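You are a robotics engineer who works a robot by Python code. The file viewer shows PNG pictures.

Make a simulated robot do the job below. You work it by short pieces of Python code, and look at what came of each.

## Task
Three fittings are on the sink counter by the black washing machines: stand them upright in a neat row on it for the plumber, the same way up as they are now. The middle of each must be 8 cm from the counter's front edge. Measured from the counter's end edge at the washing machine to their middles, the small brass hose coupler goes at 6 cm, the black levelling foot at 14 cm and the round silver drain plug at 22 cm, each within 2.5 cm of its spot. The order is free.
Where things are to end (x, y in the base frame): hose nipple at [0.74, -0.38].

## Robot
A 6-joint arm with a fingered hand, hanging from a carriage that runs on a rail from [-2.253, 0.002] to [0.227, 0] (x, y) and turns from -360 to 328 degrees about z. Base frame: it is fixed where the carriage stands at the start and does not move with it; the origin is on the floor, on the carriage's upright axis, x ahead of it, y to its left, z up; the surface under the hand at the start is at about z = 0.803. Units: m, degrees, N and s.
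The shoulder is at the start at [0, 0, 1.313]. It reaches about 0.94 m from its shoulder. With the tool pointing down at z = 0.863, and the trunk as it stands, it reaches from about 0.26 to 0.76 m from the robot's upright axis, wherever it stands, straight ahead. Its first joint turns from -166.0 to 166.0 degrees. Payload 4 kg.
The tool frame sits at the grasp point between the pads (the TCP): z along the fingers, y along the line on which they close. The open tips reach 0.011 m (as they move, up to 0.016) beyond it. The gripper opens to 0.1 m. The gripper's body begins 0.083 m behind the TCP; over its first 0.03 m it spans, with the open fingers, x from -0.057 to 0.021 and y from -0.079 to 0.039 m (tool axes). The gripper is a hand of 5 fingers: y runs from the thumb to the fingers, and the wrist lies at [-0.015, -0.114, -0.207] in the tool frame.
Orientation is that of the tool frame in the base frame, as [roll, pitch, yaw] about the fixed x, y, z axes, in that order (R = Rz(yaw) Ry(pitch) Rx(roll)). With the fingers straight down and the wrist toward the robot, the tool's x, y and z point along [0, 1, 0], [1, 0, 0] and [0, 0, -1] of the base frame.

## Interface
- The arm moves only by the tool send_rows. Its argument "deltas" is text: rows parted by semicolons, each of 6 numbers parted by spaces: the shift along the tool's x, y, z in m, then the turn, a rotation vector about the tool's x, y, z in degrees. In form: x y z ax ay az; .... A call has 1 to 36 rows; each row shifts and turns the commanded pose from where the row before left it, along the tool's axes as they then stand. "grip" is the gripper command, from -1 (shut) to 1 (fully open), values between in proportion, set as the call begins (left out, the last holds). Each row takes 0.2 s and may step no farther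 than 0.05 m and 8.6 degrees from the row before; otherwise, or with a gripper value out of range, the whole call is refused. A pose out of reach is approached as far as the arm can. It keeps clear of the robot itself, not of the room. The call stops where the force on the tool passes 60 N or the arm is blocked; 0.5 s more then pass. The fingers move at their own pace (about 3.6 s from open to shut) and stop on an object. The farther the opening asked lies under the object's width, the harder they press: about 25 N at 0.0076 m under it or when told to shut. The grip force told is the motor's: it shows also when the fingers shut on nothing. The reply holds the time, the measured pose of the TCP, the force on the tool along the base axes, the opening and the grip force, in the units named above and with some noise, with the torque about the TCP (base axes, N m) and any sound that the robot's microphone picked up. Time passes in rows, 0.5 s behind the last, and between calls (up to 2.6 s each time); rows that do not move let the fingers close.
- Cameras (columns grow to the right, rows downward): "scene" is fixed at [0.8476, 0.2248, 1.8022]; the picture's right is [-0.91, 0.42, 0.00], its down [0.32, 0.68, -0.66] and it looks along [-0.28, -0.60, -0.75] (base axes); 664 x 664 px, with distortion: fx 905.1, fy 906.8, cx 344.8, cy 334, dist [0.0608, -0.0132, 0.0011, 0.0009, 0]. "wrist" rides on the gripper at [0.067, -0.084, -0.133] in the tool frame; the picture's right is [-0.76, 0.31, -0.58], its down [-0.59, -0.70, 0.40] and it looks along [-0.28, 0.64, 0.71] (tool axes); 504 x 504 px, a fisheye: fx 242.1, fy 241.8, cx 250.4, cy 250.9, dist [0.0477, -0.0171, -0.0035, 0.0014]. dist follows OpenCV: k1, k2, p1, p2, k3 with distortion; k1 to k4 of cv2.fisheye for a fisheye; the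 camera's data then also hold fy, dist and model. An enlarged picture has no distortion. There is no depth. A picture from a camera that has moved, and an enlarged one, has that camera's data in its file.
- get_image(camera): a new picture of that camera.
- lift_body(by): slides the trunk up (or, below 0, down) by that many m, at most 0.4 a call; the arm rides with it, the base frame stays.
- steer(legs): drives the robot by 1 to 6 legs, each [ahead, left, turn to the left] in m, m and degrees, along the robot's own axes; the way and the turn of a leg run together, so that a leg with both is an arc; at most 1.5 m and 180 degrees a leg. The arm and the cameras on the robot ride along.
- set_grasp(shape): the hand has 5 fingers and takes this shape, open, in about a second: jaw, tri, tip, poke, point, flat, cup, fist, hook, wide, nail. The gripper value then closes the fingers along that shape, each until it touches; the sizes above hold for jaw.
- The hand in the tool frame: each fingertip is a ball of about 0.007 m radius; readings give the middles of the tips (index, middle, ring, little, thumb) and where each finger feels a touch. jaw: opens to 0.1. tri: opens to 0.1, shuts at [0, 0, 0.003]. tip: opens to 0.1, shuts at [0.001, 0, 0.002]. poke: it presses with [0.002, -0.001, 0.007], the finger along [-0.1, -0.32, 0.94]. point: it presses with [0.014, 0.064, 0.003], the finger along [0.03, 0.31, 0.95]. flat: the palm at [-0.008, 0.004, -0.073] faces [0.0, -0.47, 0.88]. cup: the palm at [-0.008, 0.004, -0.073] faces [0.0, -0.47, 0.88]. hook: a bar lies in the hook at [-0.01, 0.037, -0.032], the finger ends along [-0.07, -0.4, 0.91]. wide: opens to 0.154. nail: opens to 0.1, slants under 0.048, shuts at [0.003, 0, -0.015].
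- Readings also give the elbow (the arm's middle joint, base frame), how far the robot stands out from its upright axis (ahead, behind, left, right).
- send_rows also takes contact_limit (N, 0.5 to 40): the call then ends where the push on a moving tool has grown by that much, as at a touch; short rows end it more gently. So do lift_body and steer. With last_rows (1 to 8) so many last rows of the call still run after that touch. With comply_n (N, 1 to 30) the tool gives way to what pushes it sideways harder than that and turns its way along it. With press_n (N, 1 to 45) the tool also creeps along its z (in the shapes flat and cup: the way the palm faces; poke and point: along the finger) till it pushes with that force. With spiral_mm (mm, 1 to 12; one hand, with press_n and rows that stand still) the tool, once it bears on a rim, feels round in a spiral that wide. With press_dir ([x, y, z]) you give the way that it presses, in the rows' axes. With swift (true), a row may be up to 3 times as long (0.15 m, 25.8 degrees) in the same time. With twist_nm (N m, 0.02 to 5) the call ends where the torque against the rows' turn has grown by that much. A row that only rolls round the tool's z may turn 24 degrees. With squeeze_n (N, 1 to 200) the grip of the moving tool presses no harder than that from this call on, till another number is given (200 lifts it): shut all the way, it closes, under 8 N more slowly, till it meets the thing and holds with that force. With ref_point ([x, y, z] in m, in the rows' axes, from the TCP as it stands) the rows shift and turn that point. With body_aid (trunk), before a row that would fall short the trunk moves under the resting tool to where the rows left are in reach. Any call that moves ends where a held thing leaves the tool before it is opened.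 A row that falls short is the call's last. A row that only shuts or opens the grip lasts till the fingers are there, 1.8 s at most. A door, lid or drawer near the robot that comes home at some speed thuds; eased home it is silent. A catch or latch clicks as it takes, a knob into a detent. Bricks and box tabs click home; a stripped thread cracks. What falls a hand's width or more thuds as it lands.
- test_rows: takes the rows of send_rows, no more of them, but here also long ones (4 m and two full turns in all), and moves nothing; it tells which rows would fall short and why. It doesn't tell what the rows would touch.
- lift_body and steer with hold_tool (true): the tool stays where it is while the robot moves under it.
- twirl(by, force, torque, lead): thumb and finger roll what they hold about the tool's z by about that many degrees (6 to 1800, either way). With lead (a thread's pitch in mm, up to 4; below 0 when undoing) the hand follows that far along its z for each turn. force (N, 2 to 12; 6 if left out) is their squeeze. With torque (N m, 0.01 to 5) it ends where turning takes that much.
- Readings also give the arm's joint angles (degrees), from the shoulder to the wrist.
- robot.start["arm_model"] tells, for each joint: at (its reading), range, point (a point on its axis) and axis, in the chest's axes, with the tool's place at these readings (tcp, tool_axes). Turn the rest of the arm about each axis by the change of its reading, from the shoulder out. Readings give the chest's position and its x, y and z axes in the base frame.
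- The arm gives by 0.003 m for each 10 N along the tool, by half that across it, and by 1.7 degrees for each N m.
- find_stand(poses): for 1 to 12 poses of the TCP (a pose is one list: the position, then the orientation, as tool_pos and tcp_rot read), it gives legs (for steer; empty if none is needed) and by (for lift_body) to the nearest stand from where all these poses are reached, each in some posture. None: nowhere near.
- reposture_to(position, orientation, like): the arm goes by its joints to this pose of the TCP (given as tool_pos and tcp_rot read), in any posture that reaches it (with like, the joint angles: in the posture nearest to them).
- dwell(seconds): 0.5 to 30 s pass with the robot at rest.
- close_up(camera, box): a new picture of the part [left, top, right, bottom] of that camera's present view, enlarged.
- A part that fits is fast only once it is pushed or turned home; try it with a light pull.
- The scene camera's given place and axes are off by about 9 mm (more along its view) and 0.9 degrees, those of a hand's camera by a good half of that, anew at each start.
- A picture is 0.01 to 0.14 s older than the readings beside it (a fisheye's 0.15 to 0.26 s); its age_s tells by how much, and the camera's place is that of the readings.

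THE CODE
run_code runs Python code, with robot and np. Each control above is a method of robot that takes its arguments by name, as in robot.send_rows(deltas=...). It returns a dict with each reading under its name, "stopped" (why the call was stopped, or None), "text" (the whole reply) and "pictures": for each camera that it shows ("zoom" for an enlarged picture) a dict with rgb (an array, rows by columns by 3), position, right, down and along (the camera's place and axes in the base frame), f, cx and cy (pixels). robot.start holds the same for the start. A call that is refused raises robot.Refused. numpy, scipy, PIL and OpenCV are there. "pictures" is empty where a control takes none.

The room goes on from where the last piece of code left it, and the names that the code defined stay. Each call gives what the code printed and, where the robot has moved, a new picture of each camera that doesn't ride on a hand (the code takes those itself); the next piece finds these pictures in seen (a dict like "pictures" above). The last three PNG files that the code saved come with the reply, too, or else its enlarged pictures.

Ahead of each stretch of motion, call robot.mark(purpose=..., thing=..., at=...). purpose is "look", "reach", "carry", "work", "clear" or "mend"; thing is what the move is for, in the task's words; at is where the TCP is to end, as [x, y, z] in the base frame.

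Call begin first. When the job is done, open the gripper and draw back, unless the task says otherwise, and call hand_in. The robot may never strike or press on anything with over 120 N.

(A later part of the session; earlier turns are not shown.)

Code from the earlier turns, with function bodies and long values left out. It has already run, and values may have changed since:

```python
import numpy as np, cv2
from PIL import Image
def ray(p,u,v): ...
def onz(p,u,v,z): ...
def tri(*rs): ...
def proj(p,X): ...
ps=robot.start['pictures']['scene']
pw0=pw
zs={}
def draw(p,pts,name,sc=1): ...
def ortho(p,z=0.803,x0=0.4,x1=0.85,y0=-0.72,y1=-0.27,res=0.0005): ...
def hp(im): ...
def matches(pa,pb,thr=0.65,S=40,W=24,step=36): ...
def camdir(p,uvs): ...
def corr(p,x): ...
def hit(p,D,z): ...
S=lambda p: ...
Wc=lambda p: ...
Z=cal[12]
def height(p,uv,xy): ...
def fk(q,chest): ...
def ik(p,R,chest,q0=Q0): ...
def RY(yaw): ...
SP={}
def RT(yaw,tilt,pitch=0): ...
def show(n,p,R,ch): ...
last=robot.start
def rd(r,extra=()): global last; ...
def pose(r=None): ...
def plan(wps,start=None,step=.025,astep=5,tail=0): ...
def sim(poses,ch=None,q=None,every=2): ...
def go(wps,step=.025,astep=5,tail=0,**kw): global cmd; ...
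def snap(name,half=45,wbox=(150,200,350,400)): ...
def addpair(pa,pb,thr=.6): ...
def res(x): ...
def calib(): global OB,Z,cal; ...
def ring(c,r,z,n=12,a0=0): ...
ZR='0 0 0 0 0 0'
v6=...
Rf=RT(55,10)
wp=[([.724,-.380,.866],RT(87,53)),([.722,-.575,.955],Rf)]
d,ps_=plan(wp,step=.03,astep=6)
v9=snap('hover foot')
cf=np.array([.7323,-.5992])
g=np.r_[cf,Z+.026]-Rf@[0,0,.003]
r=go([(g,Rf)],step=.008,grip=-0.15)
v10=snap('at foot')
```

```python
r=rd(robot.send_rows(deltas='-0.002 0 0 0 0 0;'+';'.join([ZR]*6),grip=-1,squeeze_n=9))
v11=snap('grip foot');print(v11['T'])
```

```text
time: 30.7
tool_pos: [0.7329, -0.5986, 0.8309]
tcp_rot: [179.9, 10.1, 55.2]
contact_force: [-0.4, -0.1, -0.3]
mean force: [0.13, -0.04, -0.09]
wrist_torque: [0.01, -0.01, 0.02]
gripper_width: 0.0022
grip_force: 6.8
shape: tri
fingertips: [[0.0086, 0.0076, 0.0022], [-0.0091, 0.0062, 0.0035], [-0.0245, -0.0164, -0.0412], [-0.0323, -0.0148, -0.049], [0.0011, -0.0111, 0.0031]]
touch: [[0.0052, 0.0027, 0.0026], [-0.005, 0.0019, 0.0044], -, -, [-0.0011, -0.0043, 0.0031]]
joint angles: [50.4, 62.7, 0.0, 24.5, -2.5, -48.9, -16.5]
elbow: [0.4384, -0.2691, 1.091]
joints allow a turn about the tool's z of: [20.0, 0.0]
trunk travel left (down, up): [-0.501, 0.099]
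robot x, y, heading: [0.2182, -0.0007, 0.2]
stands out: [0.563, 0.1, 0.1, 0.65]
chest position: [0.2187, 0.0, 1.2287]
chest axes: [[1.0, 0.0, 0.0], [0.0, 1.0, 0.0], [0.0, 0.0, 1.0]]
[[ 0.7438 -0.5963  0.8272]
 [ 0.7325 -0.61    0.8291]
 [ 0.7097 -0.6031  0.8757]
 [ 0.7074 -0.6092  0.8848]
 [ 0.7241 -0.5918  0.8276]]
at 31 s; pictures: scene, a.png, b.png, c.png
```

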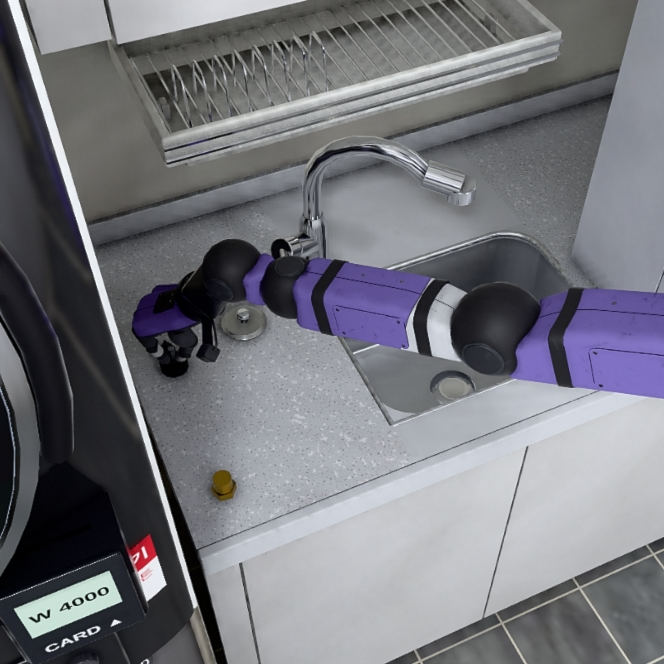

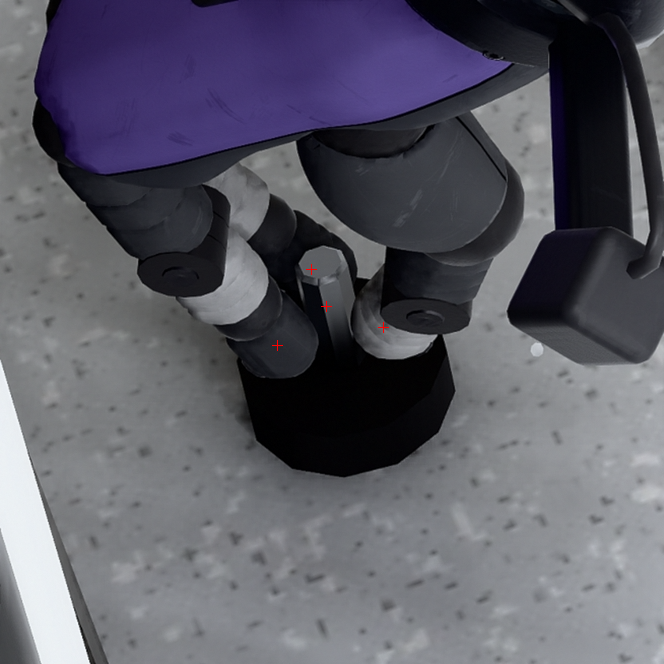

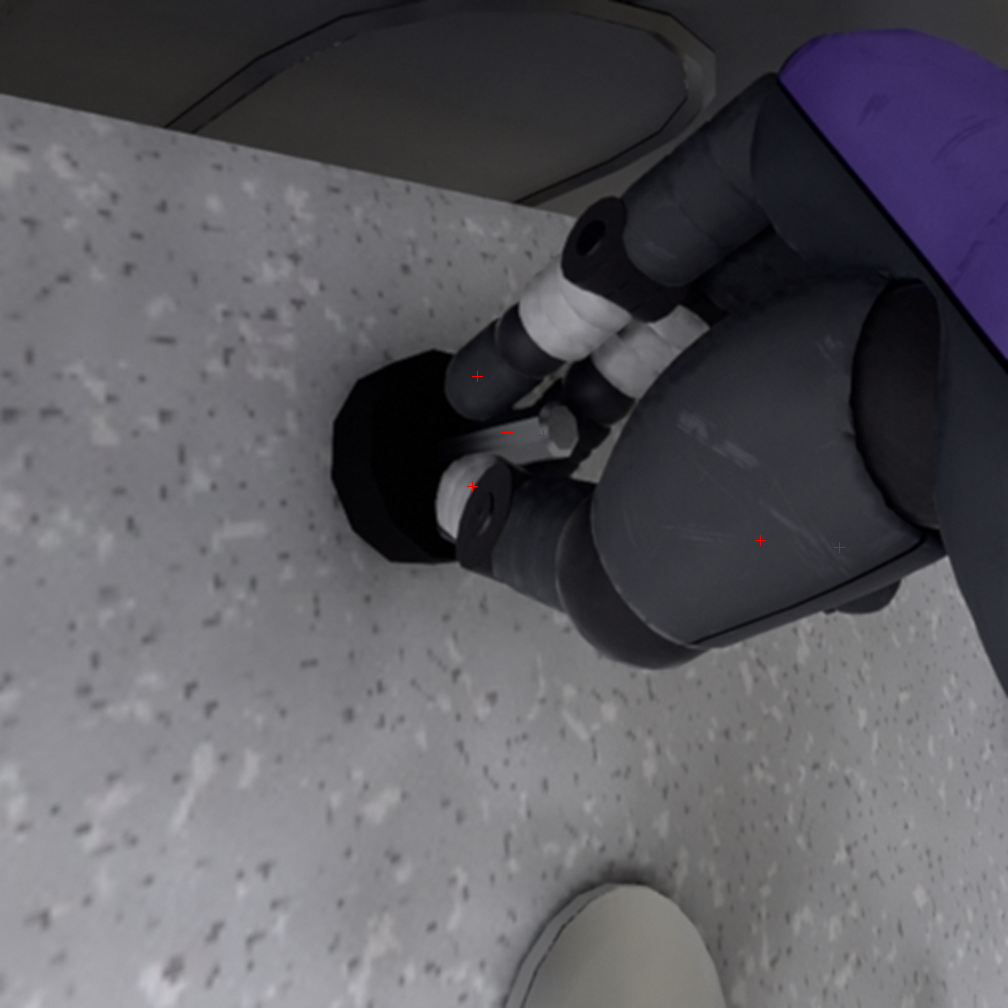

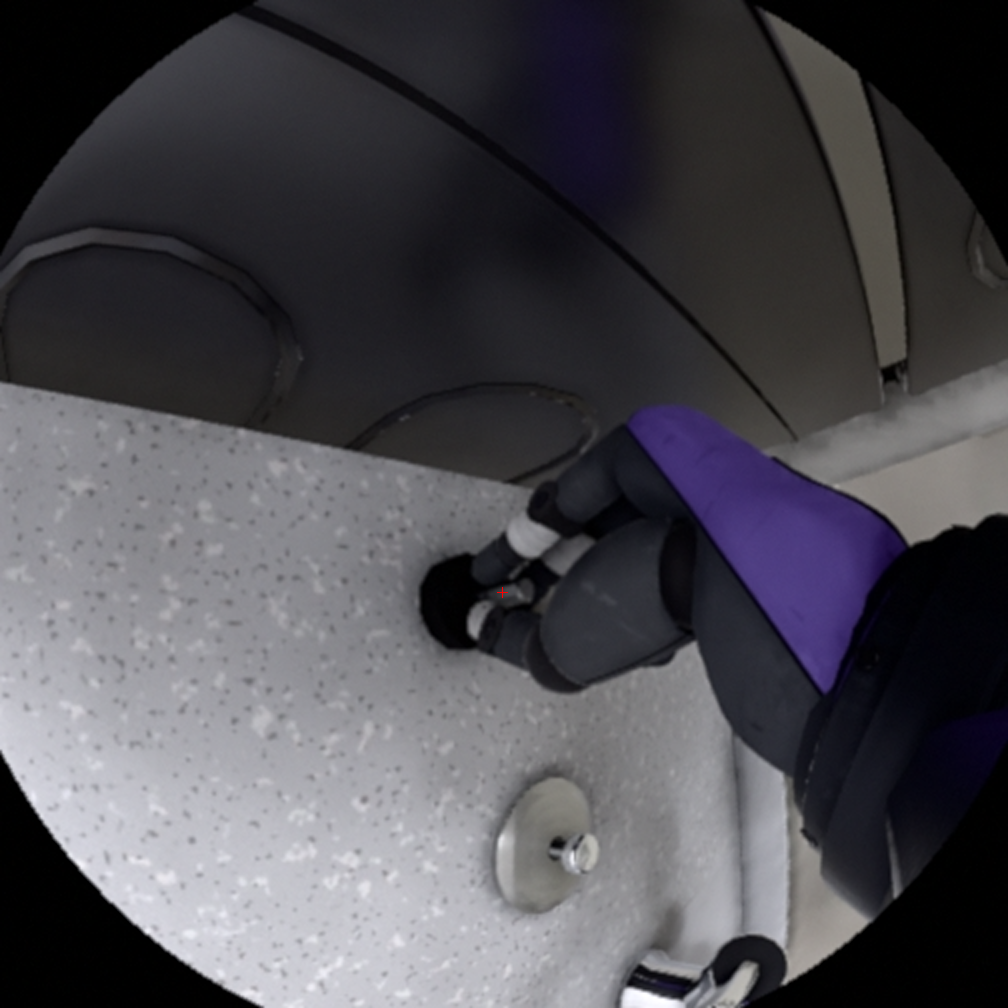

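```python
zs['b3']=robot.close_up(camera='scene',box=[194,455,254,515])['pictures']['zoom']
zg_f=pose()[0][2]
robot.mark(purpose='carry',thing='black levelling foot',at=[.656,-.380,.831])
r=rd(robot.lift_body(by=.05))
cmd=(pose()[0],Rf)
Rf2=RT(62,10)
wp=[([.656,-.380,.848],Rf2)]
d,ps_=plan(wp,step=.03);sim(ps_);tt=robot.test_rows(deltas=d)['text'];print(tt)
if not r['stopped'] and r['grip_force']>3 and tt.startswith('every'):
    r=go(wp,step=.03)
v12=snap('over tf')
Image.fromarray(zs['b3']['rgb']).save('c.png')
```

```text
time: 32.0
tool_pos: [0.7327, -0.5989, 0.8804]
tcp_rot: [179.9, 10.1, 55.2]
contact_force: [-0.2, -0.3, 0.2]
wrist_torque: [0.01, 0.01, 0.02]
gripper_width: 0.0002
grip_force: 6.4
shape: tri
fingertips: [[0.0086, 0.0076, 0.0022], [-0.0089, 0.0011, 0.0032], [-0.0234, -0.0202, -0.0532], [-0.0318, -0.018, -0.0619], [-0.001, -0.0066, 0.0023]]
touch: [[0.004, 0.0045, 0.0019], [-0.004, 0.0028, -0.0017], -, -, [-0.0007, -0.0009, 0.002]]
joint angles: [50.4, 62.8, 0.0, 24.1, -2.4, -48.7, -16.5]
elbow: [0.4407, -0.269, 1.1396]
trunk travel left (down, up): [-0.551, 0.049]
robot x, y, heading: [0.2182, -0.0007, 0.2]
stands out: [0.563, 0.1, 0.1, 0.65]
chest position: [0.2194, 0.0002, 1.2785]
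chest axes: [[1.0, 0.0, 0.0], [0.0, 1.0, 0.0], [0.0, 0.0, 1.0]]
[ 0.7283 -0.5864  0.8785] [ 50.  57.   0.  36.  -3. -54. -16.] 0.0 [[0.43, -0.25, 1.11], [0.59, -0.45, 1.08], [0.65, -0.5, 1.08]]
[ 0.7152 -0.5491  0.873 ] [ 49.  47.   0.  55.  -4. -63. -15.] 0.0 [[0.41, -0.22, 1.05], [0.58, -0.41, 1.06], [0.63, -0.47, 1.08]]
[ 0.6987 -0.5019  0.866 ] [ 48.  37.   0.  71.  -5. -70. -14.] 0.0 [[0.39, -0.19, 1.01], [0.56, -0.37, 1.05], [0.61, -0.42, 1.07]]
[ 0.6815 -0.4527  0.8588] [ 46.  29.   0.  83.  -7. -75. -12.] 0.0 [[0.37, -0.15, 0.97], [0.54, -0.33, 1.04], [0.59, -0.38, 1.07]]
[ 0.6663 -0.4094  0.8524] [ 44.  23.   0.  93.  -7. -77. -12.] 0.0 [[0.35, -0.12, 0.95], [0.52, -0.29, 1.03], [0.58, -0.34, 1.06]]
[ 0.656 -0.38   0.848] [ 43.  19.   0.  98.  -5. -79. -13.] 0.0 [[0.33, -0.1, 0.94], [0.51, -0.27, 1.02], [0.57, -0.31, 1.05]]
every row is in reach
fingertips at the last pose, as now bent (base frame): [[0.667, -0.376, 0.845], [0.652, -0.389, 0.847], [0.631, -0.383, 0.905], [0.63, -0.39, 0.915], [0.649, -0.378, 0.847]]
time: 34.6
tool_pos: [0.6558, -0.3808, 0.8477]
tcp_rot: [179.8, 10.0, 62.1]
contact_force: [-0.2, -0.6, -0.5]
wrist_torque: [0.03, 0.0, -0.01]
gripper_width: 0.004
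grip_force: 5.9
shape: tri
fingertips: [[0.0085, 0.0088, 0.0022], [-0.009, 0.002, 0.0036], [-0.0234, -0.0189, -0.0545], [-0.0325, -0.0176, -0.0632], [0.0001, -0.0071, 0.0021]]
touch: [[0.005, 0.0056, 0.0016], [-0.0032, 0.0039, -0.0004], -, -, [0.0005, -0.0008, 0.0019]]
joint angles: [42.9, 18.5, 0.0, 98.7, -6.7, -78.7, -11.4]
elbow: [0.332, -0.1035, 0.9357]
joints allow a turn about the tool's z of: [0.0, 0.0]
trunk travel left (down, up): [-0.551, 0.049]
robot x, y, heading: [0.2183, -0.0006, 0.2]
stands out: [0.484, 0.1, 0.1, 0.432]
chest position: [0.2193, 0.0002, 1.2786]
chest axes: [[1.0, 0.0, -0.0001], [0.0, 1.0, -0.0001], [0.0001, 0.0001, 1.0]]
at 35 s; pictures: scene, a.png, b.png, c.png
```

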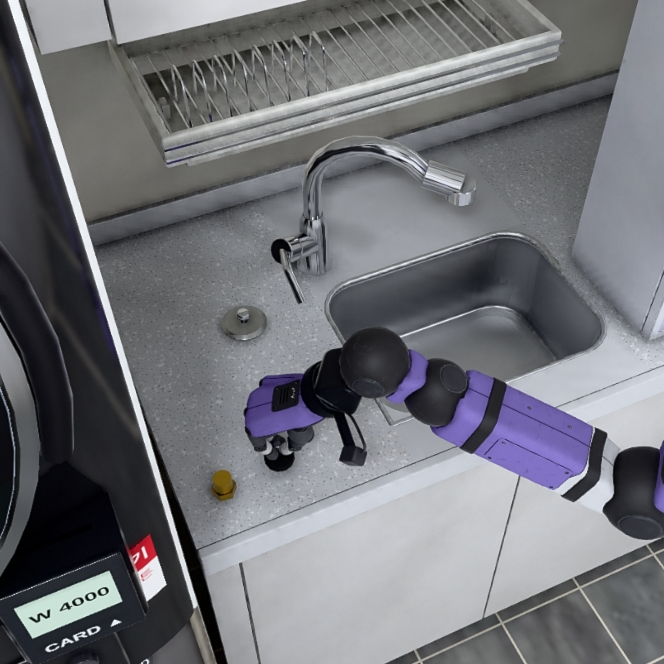

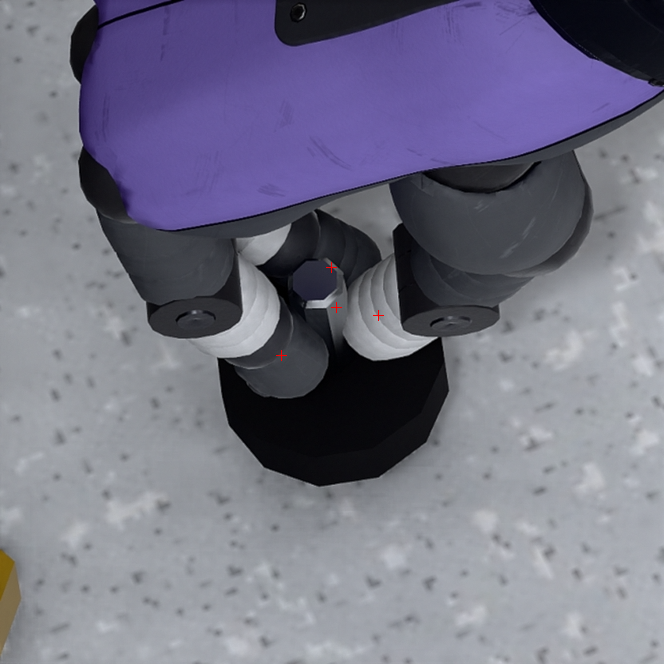

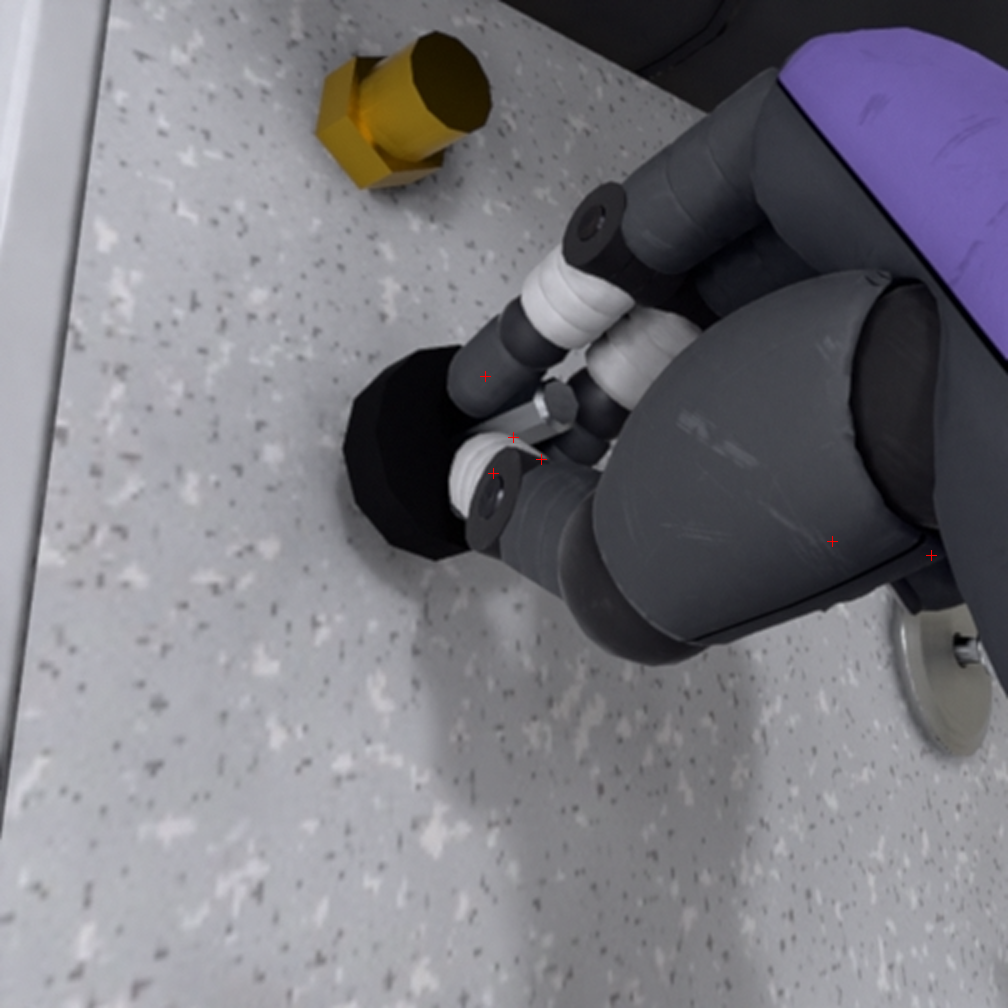

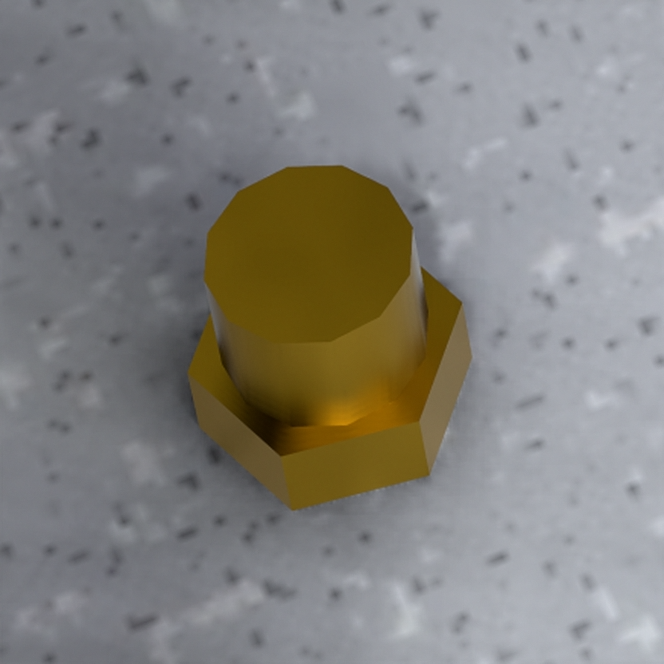

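```python
pb=onz(S(zs['b3']),309,254,Z+.03);print('coupler',pb,onz(Wc(v12['wz']),452/2,82/2,Z+.03))
top=tri(ray(S(v12['sz']),315,279),ray(Wc(v12['wz']),561/2,402/2));print('stem top',top)
t=np.array([pb[0]-.08,pb[1]+.001,zg_f-.002])
r=go([(t,Rf2)],step=.006,contact_limit=2.5)
v13=snap('down foot')
```

```text
coupler [ 0.7352 -0.3785  0.8326] [ 0.7361 -0.381   0.8326]
stem top (array([ 0.6594, -0.3792,  0.8612]), [np.float64(0.0002293496489293328), np.float64(0.00022934964892899087)])
time: 36.4
tool_pos: [0.6554, -0.3784, 0.8325]
tcp_rot: [179.8, 9.9, 62.1]
contact_force: [0.2, -1.0, 0.8]
wrist_torque: [-0.01, -0.06, -0.06]
gripper_width: 0.003
grip_force: 8.0
shape: tri
fingertips: [[0.0085, 0.0088, 0.0022], [-0.0088, 0.0004, 0.003], [-0.0234, -0.0189, -0.0545], [-0.0325, -0.0176, -0.0632], [0.0001, -0.0071, 0.0021]]
touch: [[0.0055, 0.005, 0.0023], [-0.0039, 0.0042, -0.0009], -, -, [-0.0001, -0.0007, 0.0019]]
joint angles: [42.5, 17.4, 0.0, 97.4, -4.6, -76.5, -13.1]
elbow: [0.3296, -0.0993, 0.9353]
joints allow a turn about the tool's z of: [0.0, 0.0]
trunk travel left (down, up): [-0.551, 0.049]
robot x, y, heading: [0.2183, -0.0007, 0.2]
stands out: [0.484, 0.1, 0.1, 0.43]
chest position: [0.2194, 0.0002, 1.2786]
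chest axes: [[1.0, 0.0, 0.0001], [0.0, 1.0, -0.0001], [-0.0001, 0.0001, 1.0]]
stopped in row 5: the force on the tool changed by as much as was asked; the commanded pose now lies on the row's line, as far along as the tool got
at 36 s; pictures: scene, a.png, b.png, c.png
```

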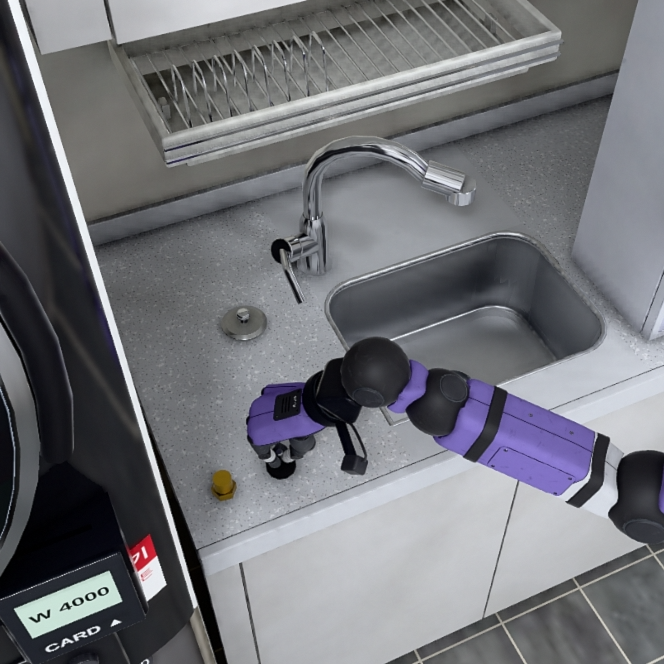

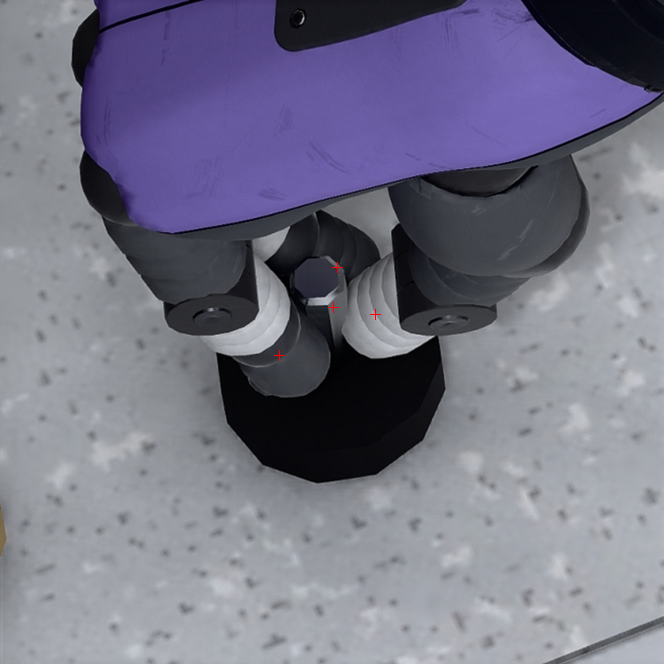

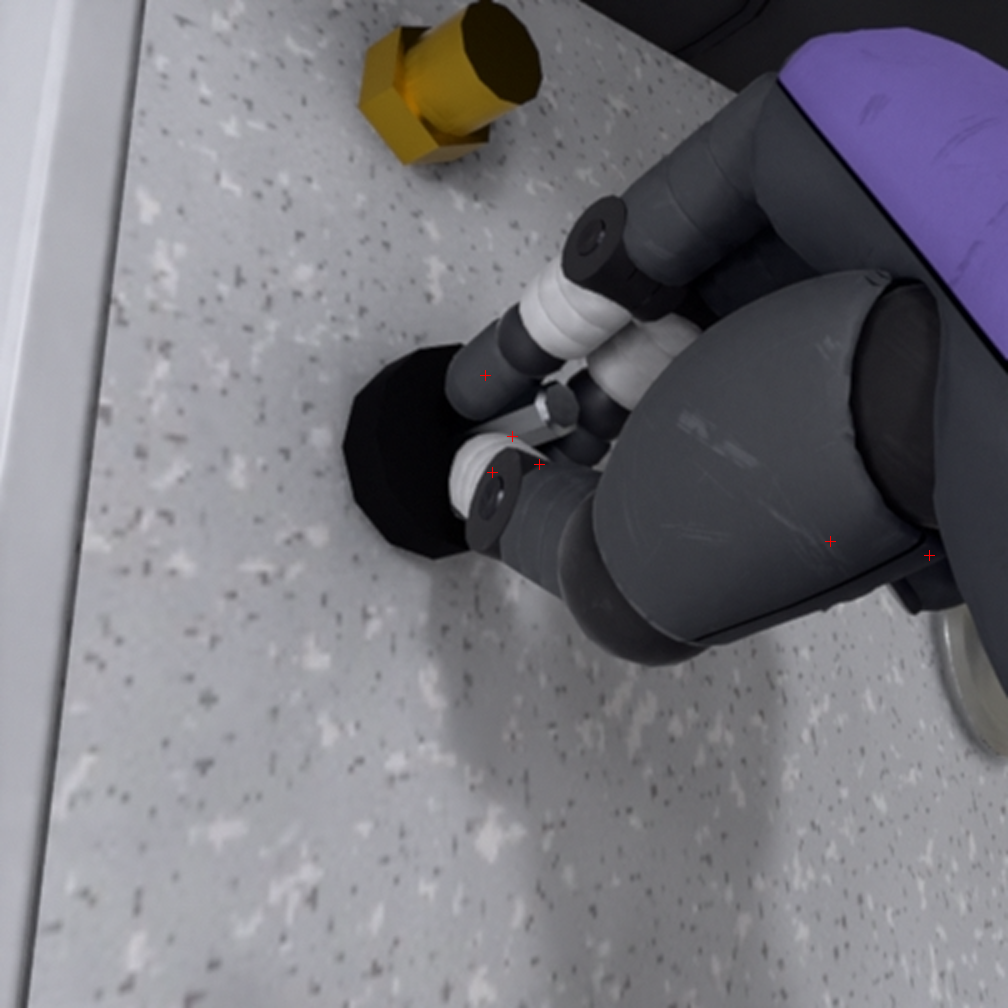

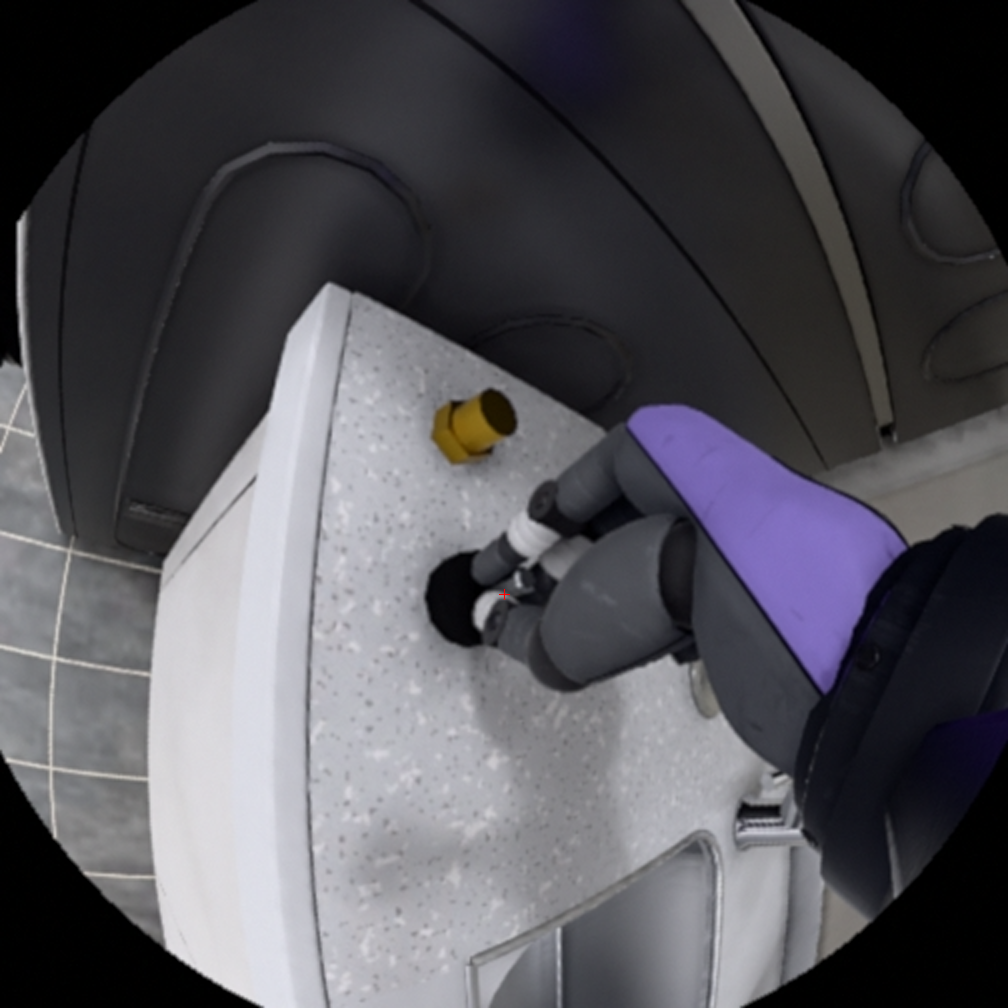

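```python
robot.mark(purpose='clear',thing='black levelling foot',at=[.655,-.379,.872])
r=rd(robot.send_rows(deltas=ZR,grip=-0.1))
v14=snap('open foot')
def seg(a,b,r,n=8): return [np.r_[np.array(a)+(np.array(b)-np.array(a))*t,r] for t in np.linspace(0,1,n)]
HM=[]
for x in (-.043,-.025,-.01,.006): HM+=seg([x,.022,-.08],[x,-.055,-.125],.017)
HM+=seg([-.048,.02,-.08],[-.045,.025,-.04],.01)+seg([-.045,.025,-.04],[-.035,-.018,-.045],.01)+seg([-.028,.03,-.03],[-.025,-.016,-.035],.01)
HM+=seg([0,-.03,.003],[0,-.047,-.015],.01)+seg([0,-.04,-.04],[0,-.035,-.09],.02)+seg([-.015,-.072,-.151],[-.015,-.114,-.207],.042)+seg([-.009,.03,.003],[-.009,.045,-.035],.01)
HM=np.array(HM)
TP=np.array(seg([.537,-.586,.864],[.541,-.63,.889],.007)+seg([.541,-.63,.889],[.534,-.673,.888],.007)+seg([.52,-.675,.88],[.47,-.70,.855],.021)+seg([.469,-.705,.81],[.469,-.705,.97],.025)+[np.r_[p,.015] for p in SP[155]])
def clr(p,R):
    X=p+HM[:,:3]@R.T;D=np.linalg.norm(X[:,None]-TP[None,:,:3],axis=2)-HM[:,3,None]-TP[None,:,3]
    rk=np.linalg.norm(np.c_[np.maximum(X[:,0]-.685,0),np.maximum(X[:,1]+.615,0),np.maximum(1.125-X[:,2],0)],axis=1)-HM[:,3]
    return round(D.min(),3),round(rk.min(),3)
cp=np.array([.614,-.633])
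for yaw in (30,40,50,60):
    for tl in (10,18):
        q,e=ik(np.r_[cp,.825],RT(yaw,tl),np.array(last['chest position']),[50,40,0,60,0,-60,0])
        print(yaw,tl,clr(np.r_[cp,.825],RT(yaw,tl)),clr(np.r_[cp+[.003,.008],.858],RT(yaw,tl)),q.round(),round(e,4))
```

```text
time: 38.1
tool_pos: [0.6553, -0.3783, 0.8322]
tcp_rot: [179.8, 10.0, 62.1]
contact_force: [0.2, -0.1, -0.4]
mean force: [-0.14, 0.04, 0.59]
wrist_torque: [0.0, 0.03, 0.03]
gripper_width: 0.0469
grip_force: 0.1
shape: tri
fingertips: [[0.0095, 0.029, 0.0044], [-0.0082, 0.03, 0.0047], [-0.0235, -0.0169, -0.0409], [-0.0334, -0.0162, -0.0496], [-0.0011, -0.0304, 0.0023]]
joint angles: [42.4, 17.4, 0.0, 97.4, -4.5, -76.4, -13.2]
elbow: [0.3296, -0.0993, 0.9353]
joints allow a turn about the tool's z of: [0.0, 0.0]
trunk travel left (down, up): [-0.551, 0.049]
robot x, y, heading: [0.2182, -0.0007, 0.2]
stands out: [0.492, 0.1, 0.1, 0.43]
chest position: [0.2193, 0.0002, 1.2786]
chest axes: [[1.0, 0.0, 0.0], [0.0, 1.0, 0.0], [0.0, 0.0, 1.0]]
30 10 (np.float64(0.026), np.float64(0.089)) (np.float64(0.032), np.float64(0.074)) [ 53.  50.   0.  39.  19. -52. -16.] 0.0
30 18 (np.float64(0.031), np.float64(0.102)) (np.float64(0.039), np.float64(0.087)) [ 50.  54.   0.  32.  30. -45. -25.] 0.0
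40 10 (np.float64(0.027), np.float64(0.083)) (np.float64(0.031), np.float64(0.067)) [ 57.  48.   0.  43.   6. -54. -17.] 0.0
40 18 (np.float64(0.031), np.float64(0.099)) (np.float64(0.036), np.float64(0.084)) [ 53.  49.   0.  42.  20. -50. -29.] 0.0
50 10 (np.float64(0.023), np.float64(0.076)) (np.float64(0.028), np.float64(0.058)) [ 60.  49.   0.  43.  -8. -53. -16.] 0.0
50 18 (np.float64(0.027), np.float64(0.094)) (np.float64(0.029), np.float64(0.078)) [ 56.  46.   0.  47.   7. -52. -29.] 0.0
60 10 (np.float64(0.018), np.float64(0.068)) (np.float64(0.022), np.float64(0.047)) [ 64.  51.   0.  37. -20. -51. -17.] 0.0
60 18 (np.float64(0.021), np.float64(0.086)) (np.float64(0.024), np.float64(0.069)) [ 60.  46.   0.  47.  -8. -52. -28.] 0.0
at 38 s; pictures: scene, a.png, b.png, c.png
```

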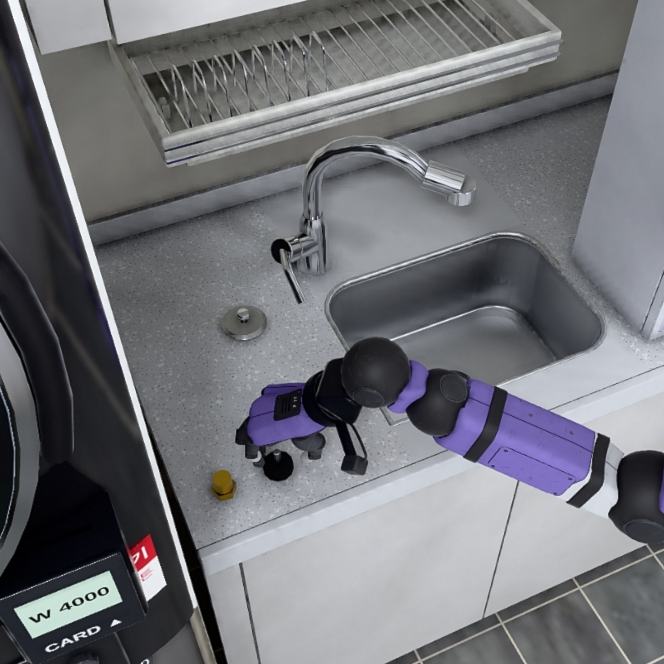

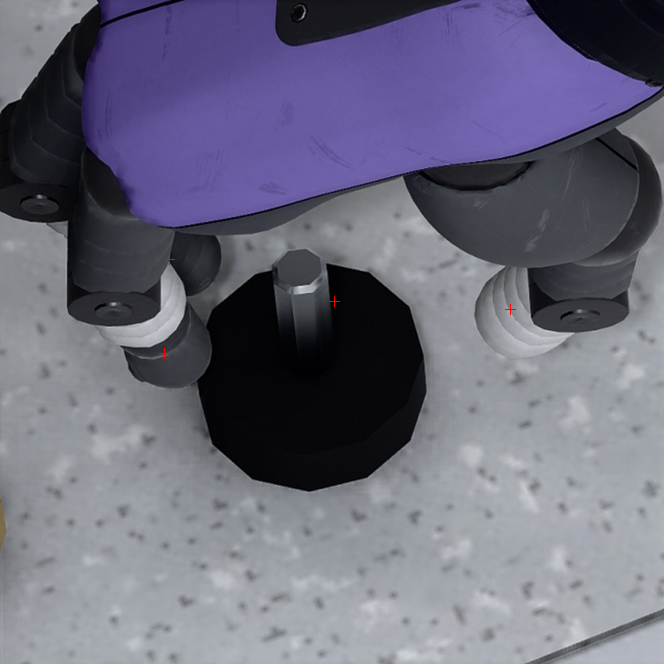

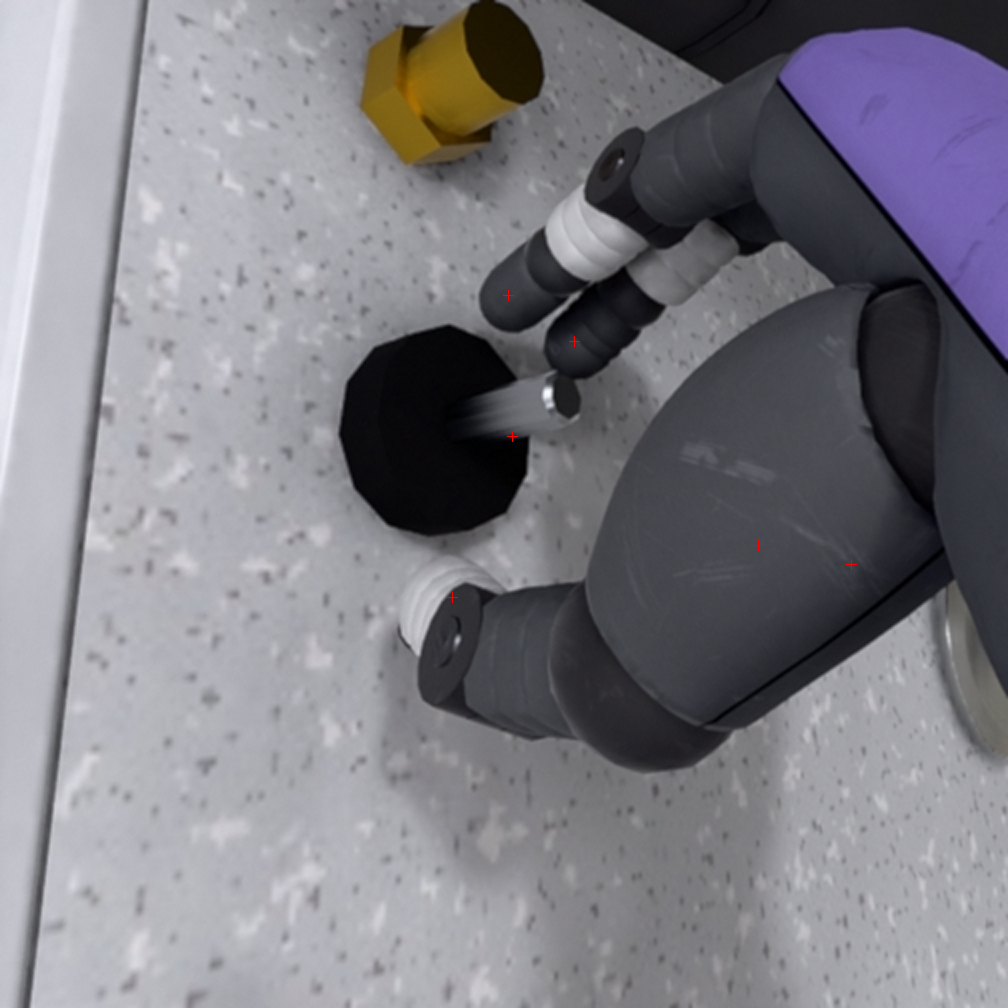

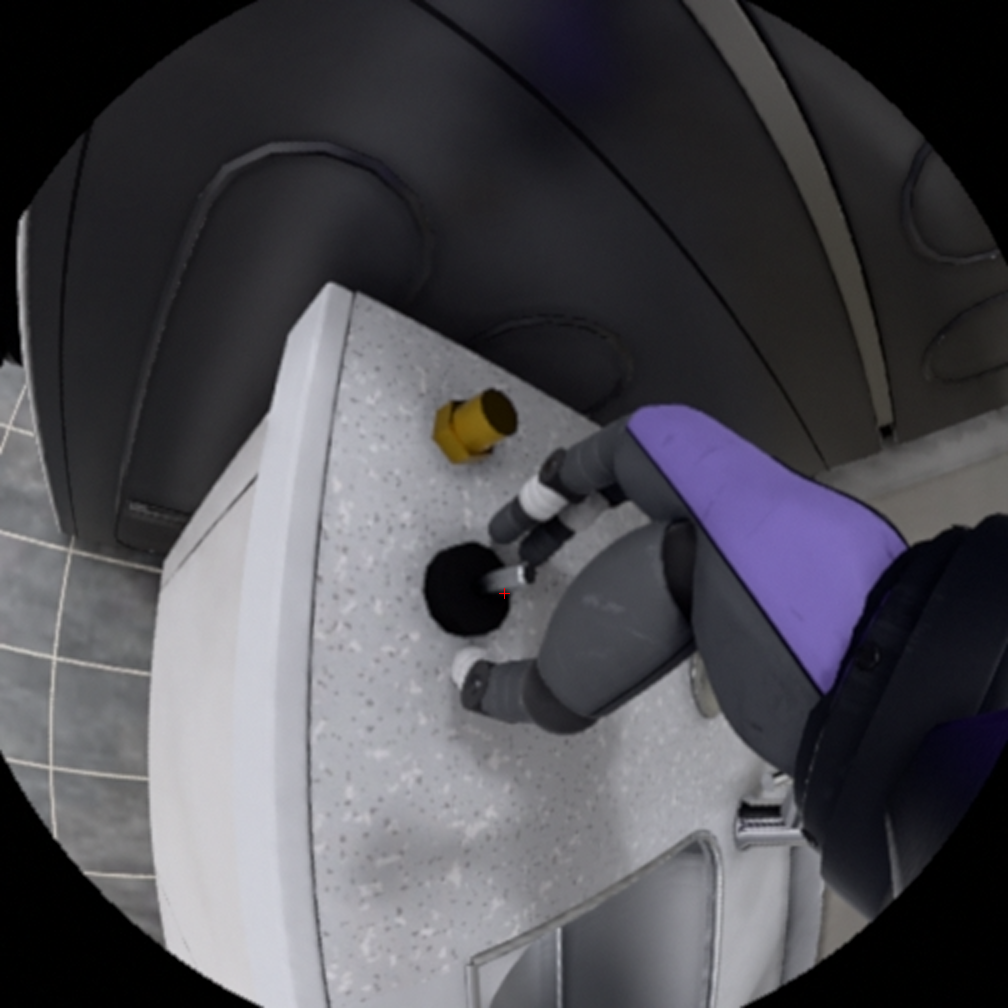

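```python
print('foot',tri(ray(S(v14['sz']),298,269),ray(Wc(v14['wz']),567/2,398/2)))
Rp=RT(40,5)
cmd=(pose()[0],Rf2)
wp=[([.656,-.380,.870],Rf2),([.640,-.52,.875],RT(50,7)),([.616,-.630,.853],Rp)]
d,ps_=plan(wp,step=.03);sim(ps_);c_=min(clr(*x)[0] for x in ps_);print(c_,clr(np.r_[cp,.824],Rp));tt=robot.test_rows(deltas=d)['text'];print(tt)
robot.mark(purpose='reach',thing='round silver drain plug',at=[.614,-.633,.825])
if c_>.018 and tt.startswith('every'):
    r=go(wp,step=.03)
v15=snap('hover plug')
draw(Wc(v15['wz']),np.vstack([ring(cp,.0335,Z+.004),[[*cp,Z+.026]],v15['T']]),'b.png',2)
```

```text
foot (array([ 0.6605, -0.3801,  0.8438]), [np.float64(0.000560759959533553), np.float64(0.000560759959533425)])
[ 0.6558 -0.3786  0.85  ] [ 42.  19.   0.  99.  -4. -79. -13.] 0.0 [[0.33, -0.1, 0.94], [0.51, -0.26, 1.02], [0.56, -0.31, 1.06]]
[ 0.6557 -0.3843  0.8712] [ 45.  21.   0. 100. -17. -82.  -2.] 0.0 [[0.34, -0.12, 0.94], [0.5, -0.28, 1.04], [0.56, -0.31, 1.08]]
[ 0.6511 -0.4299  0.8739] [ 49.  25.   0.  94. -19. -80.  -0.] 0.0 [[0.35, -0.14, 0.96], [0.5, -0.32, 1.04], [0.56, -0.35, 1.08]]
[ 0.6427 -0.5006  0.8749] [ 53.  32.   0.  82. -12. -76.  -4.] 0.0 [[0.36, -0.18, 0.98], [0.5, -0.38, 1.05], [0.56, -0.42, 1.08]]
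[ 0.6337 -0.5553  0.8721] [ 56.  38.   0.  71.  -8. -71.  -6.] 0.0 [[0.37, -0.21, 1.01], [0.51, -0.42, 1.05], [0.56, -0.47, 1.08]]
[ 0.6238 -0.5997  0.862 ] [ 58.  43.   0.  59.  -5. -65.  -7.] 0.0 [[0.37, -0.24, 1.03], [0.5, -0.45, 1.05], [0.55, -0.51, 1.07]]
[ 0.616 -0.63   0.853] [ 59.  48.   0.  49.  -3. -60.  -8.] 0.0 [[0.37, -0.26, 1.06], [0.5, -0.48, 1.05], [0.54, -0.54, 1.06]]
0.025 (np.float64(0.025), np.float64(0.076))
every row is in reach
fingertips at the last pose, as now bent (base frame): [[0.641, -0.646, 0.848], [0.629, -0.658, 0.85], [0.589, -0.63, 0.896], [0.583, -0.636, 0.906], [0.595, -0.608, 0.851]]
time: 41.2
tool_pos: [0.6162, -0.6308, 0.8526]
tcp_rot: [-179.9, 5.2, 40.2]
contact_force: [0.2, 0.2, 0.2]
wrist_torque: [0.02, -0.01, 0.0]
gripper_width: 0.0458
grip_force: 0.1
shape: tri
fingertips: [[0.0095, 0.029, 0.0044], [-0.0082, 0.03, 0.0047], [-0.0235, -0.0169, -0.0409], [-0.033, -0.0155, -0.0496], [-0.0011, -0.0304, 0.0023]]
joint angles: [59.3, 48.2, 0.0, 48.6, -3.2, -59.5, -8.0]
elbow: [0.3731, -0.2591, 1.0577]
joints allow a turn about the tool's z of: [40.0, -20.0]
trunk travel left (down, up): [-0.551, 0.049]
robot x, y, heading: [0.2182, -0.0007, 0.2]
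stands out: [0.443, 0.097, 0.1, 0.687]
chest position: [0.219, 0.0003, 1.2788]
chest axes: [[1.0, 0.0, 0.0], [0.0, 1.0, 0.0], [0.0, 0.0, 1.0]]
at 41 s; pictures: scene, a.png, c.png, b.png
```

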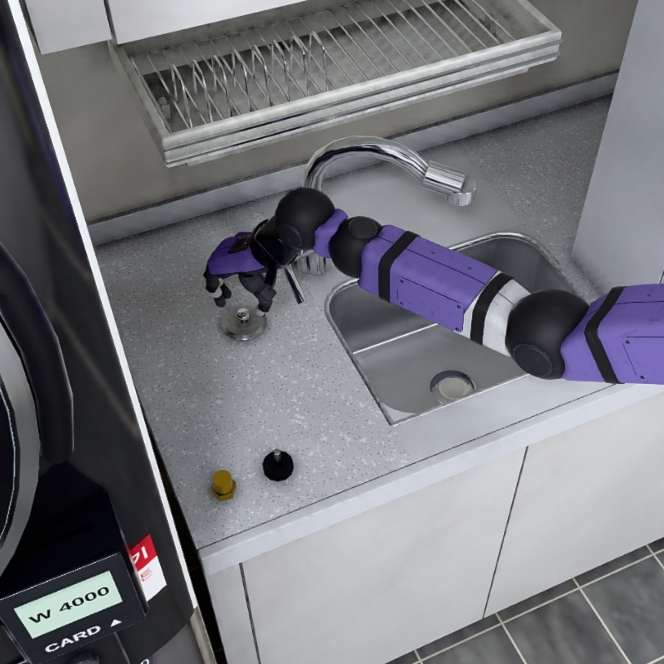

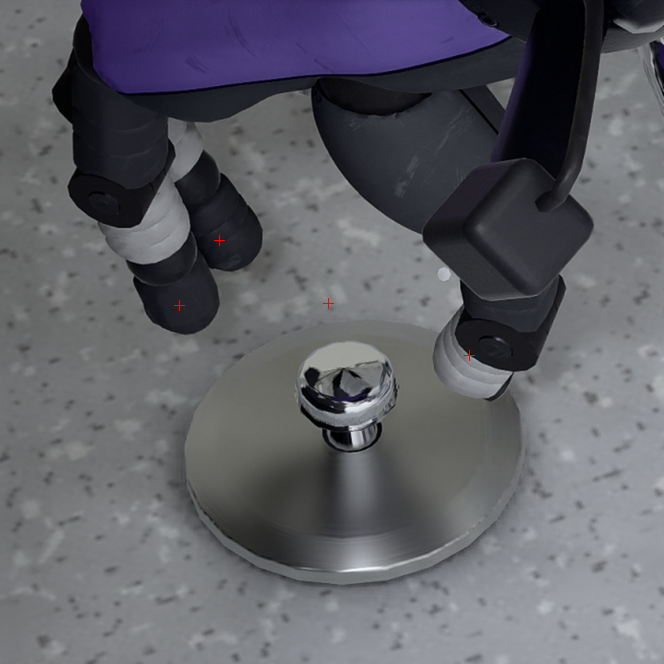

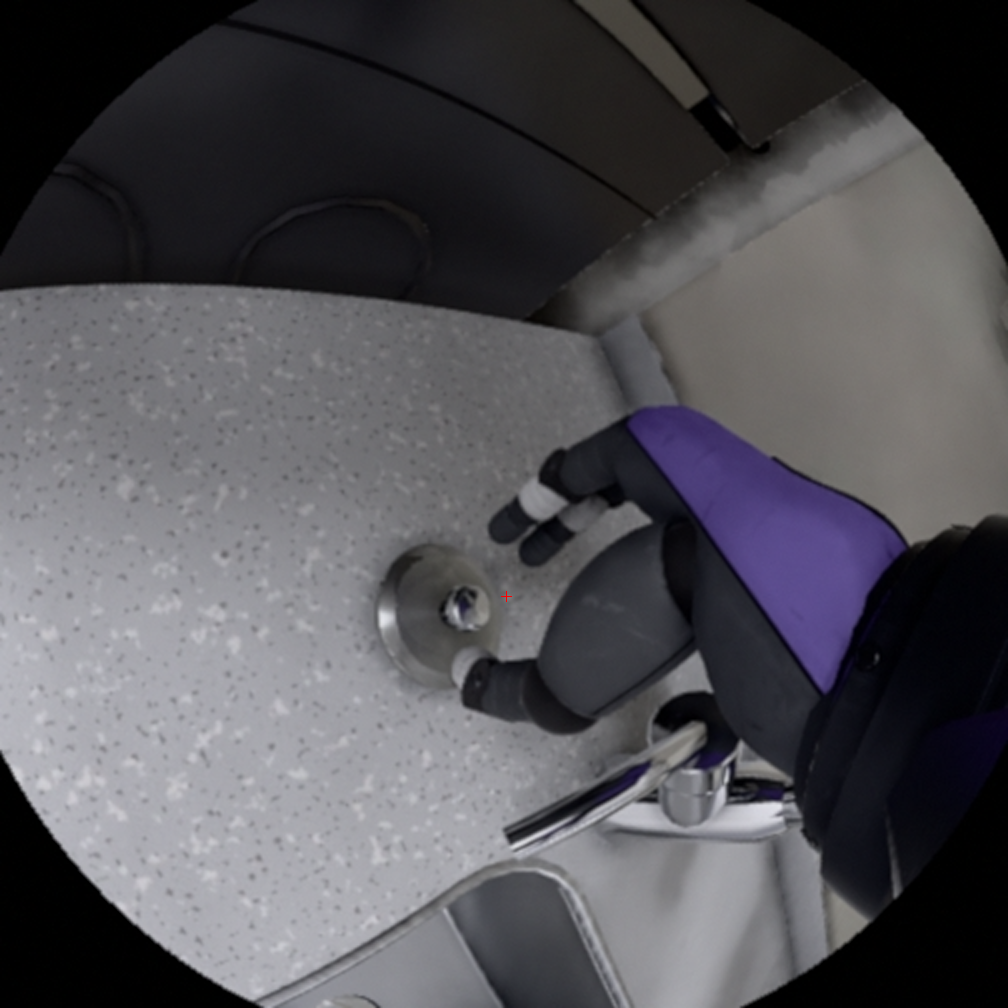

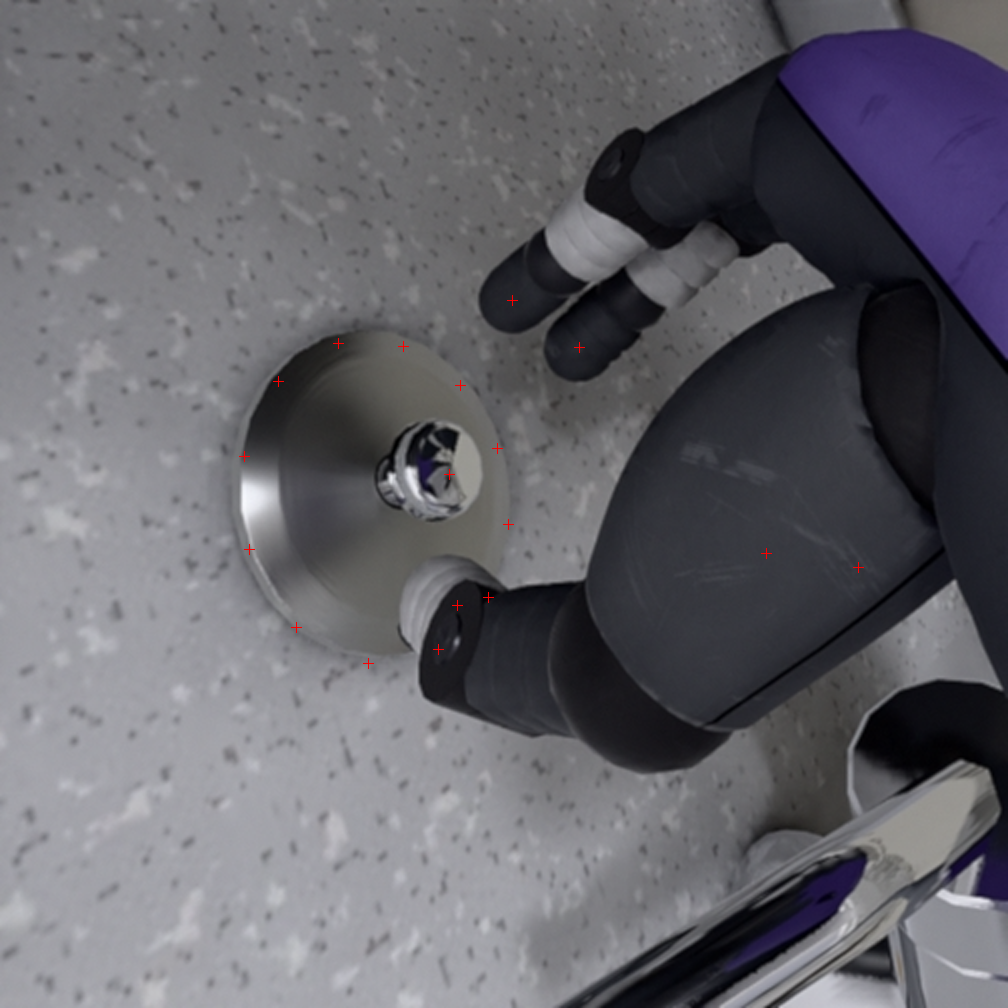

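```python
k=tri(ray(S(v15['sz']),345,371),ray(Wc(v15['wz']),450/2,468/2));print(k)
cp=np.array([.6148,-.6338])
cmd=(pose()[0],Rp)
g=np.r_[cp,Z+.019]-Rp@[0,0,.0033];print(g)
r=go([(g,Rp)],step=.008,contact_limit=4)
v16=snap('at plug');print(v16['T'])
```

```text
(array([ 0.6152, -0.6289,  0.8344]), [np.float64(0.00012270516767442564), np.float64(0.00012270516767445266)])
[ 0.615  -0.6336  0.8249]
time: 42.8
tool_pos: [0.6143, -0.6319, 0.8265]
tcp_rot: [-179.9, 5.2, 40.2]
contact_force: [-0.1, 0.4, 0.5]
wrist_torque: [-0.03, -0.02, 0.0]
gripper_width: 0.0458
grip_force: 0.1
shape: tri
fingertips: [[0.0095, 0.029, 0.0044], [-0.0082, 0.03, 0.0047], [-0.0235, -0.0169, -0.0409], [-0.033, -0.0155, -0.0496], [-0.0011, -0.0304, 0.0023]]
joint angles: [59.5, 48.7, 0.0, 42.9, -2.9, -54.4, -8.5]
elbow: [0.3717, -0.2615, 1.062]
joints allow a turn about the tool's z of: [40.0, -20.0]
trunk travel left (down, up): [-0.551, 0.049]
robot x, y, heading: [0.2182, -0.0007, 0.2]
stands out: [0.442, 0.097, 0.1, 0.688]
chest position: [0.2189, 0.0004, 1.2788]
chest axes: [[1.0, 0.0, -0.0001], [0.0, 1.0, 0.0001], [0.0001, -0.0001, 1.0]]
[[ 0.6399 -0.6482  0.8212]
 [ 0.6271 -0.6604  0.8225]
 [ 0.5884 -0.6318  0.8694]
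 [ 0.5827 -0.6384  0.8789]
 [ 0.5937 -0.6095  0.8244]]
at 43 s; pictures: scene, a.png, b.png, c.png
```

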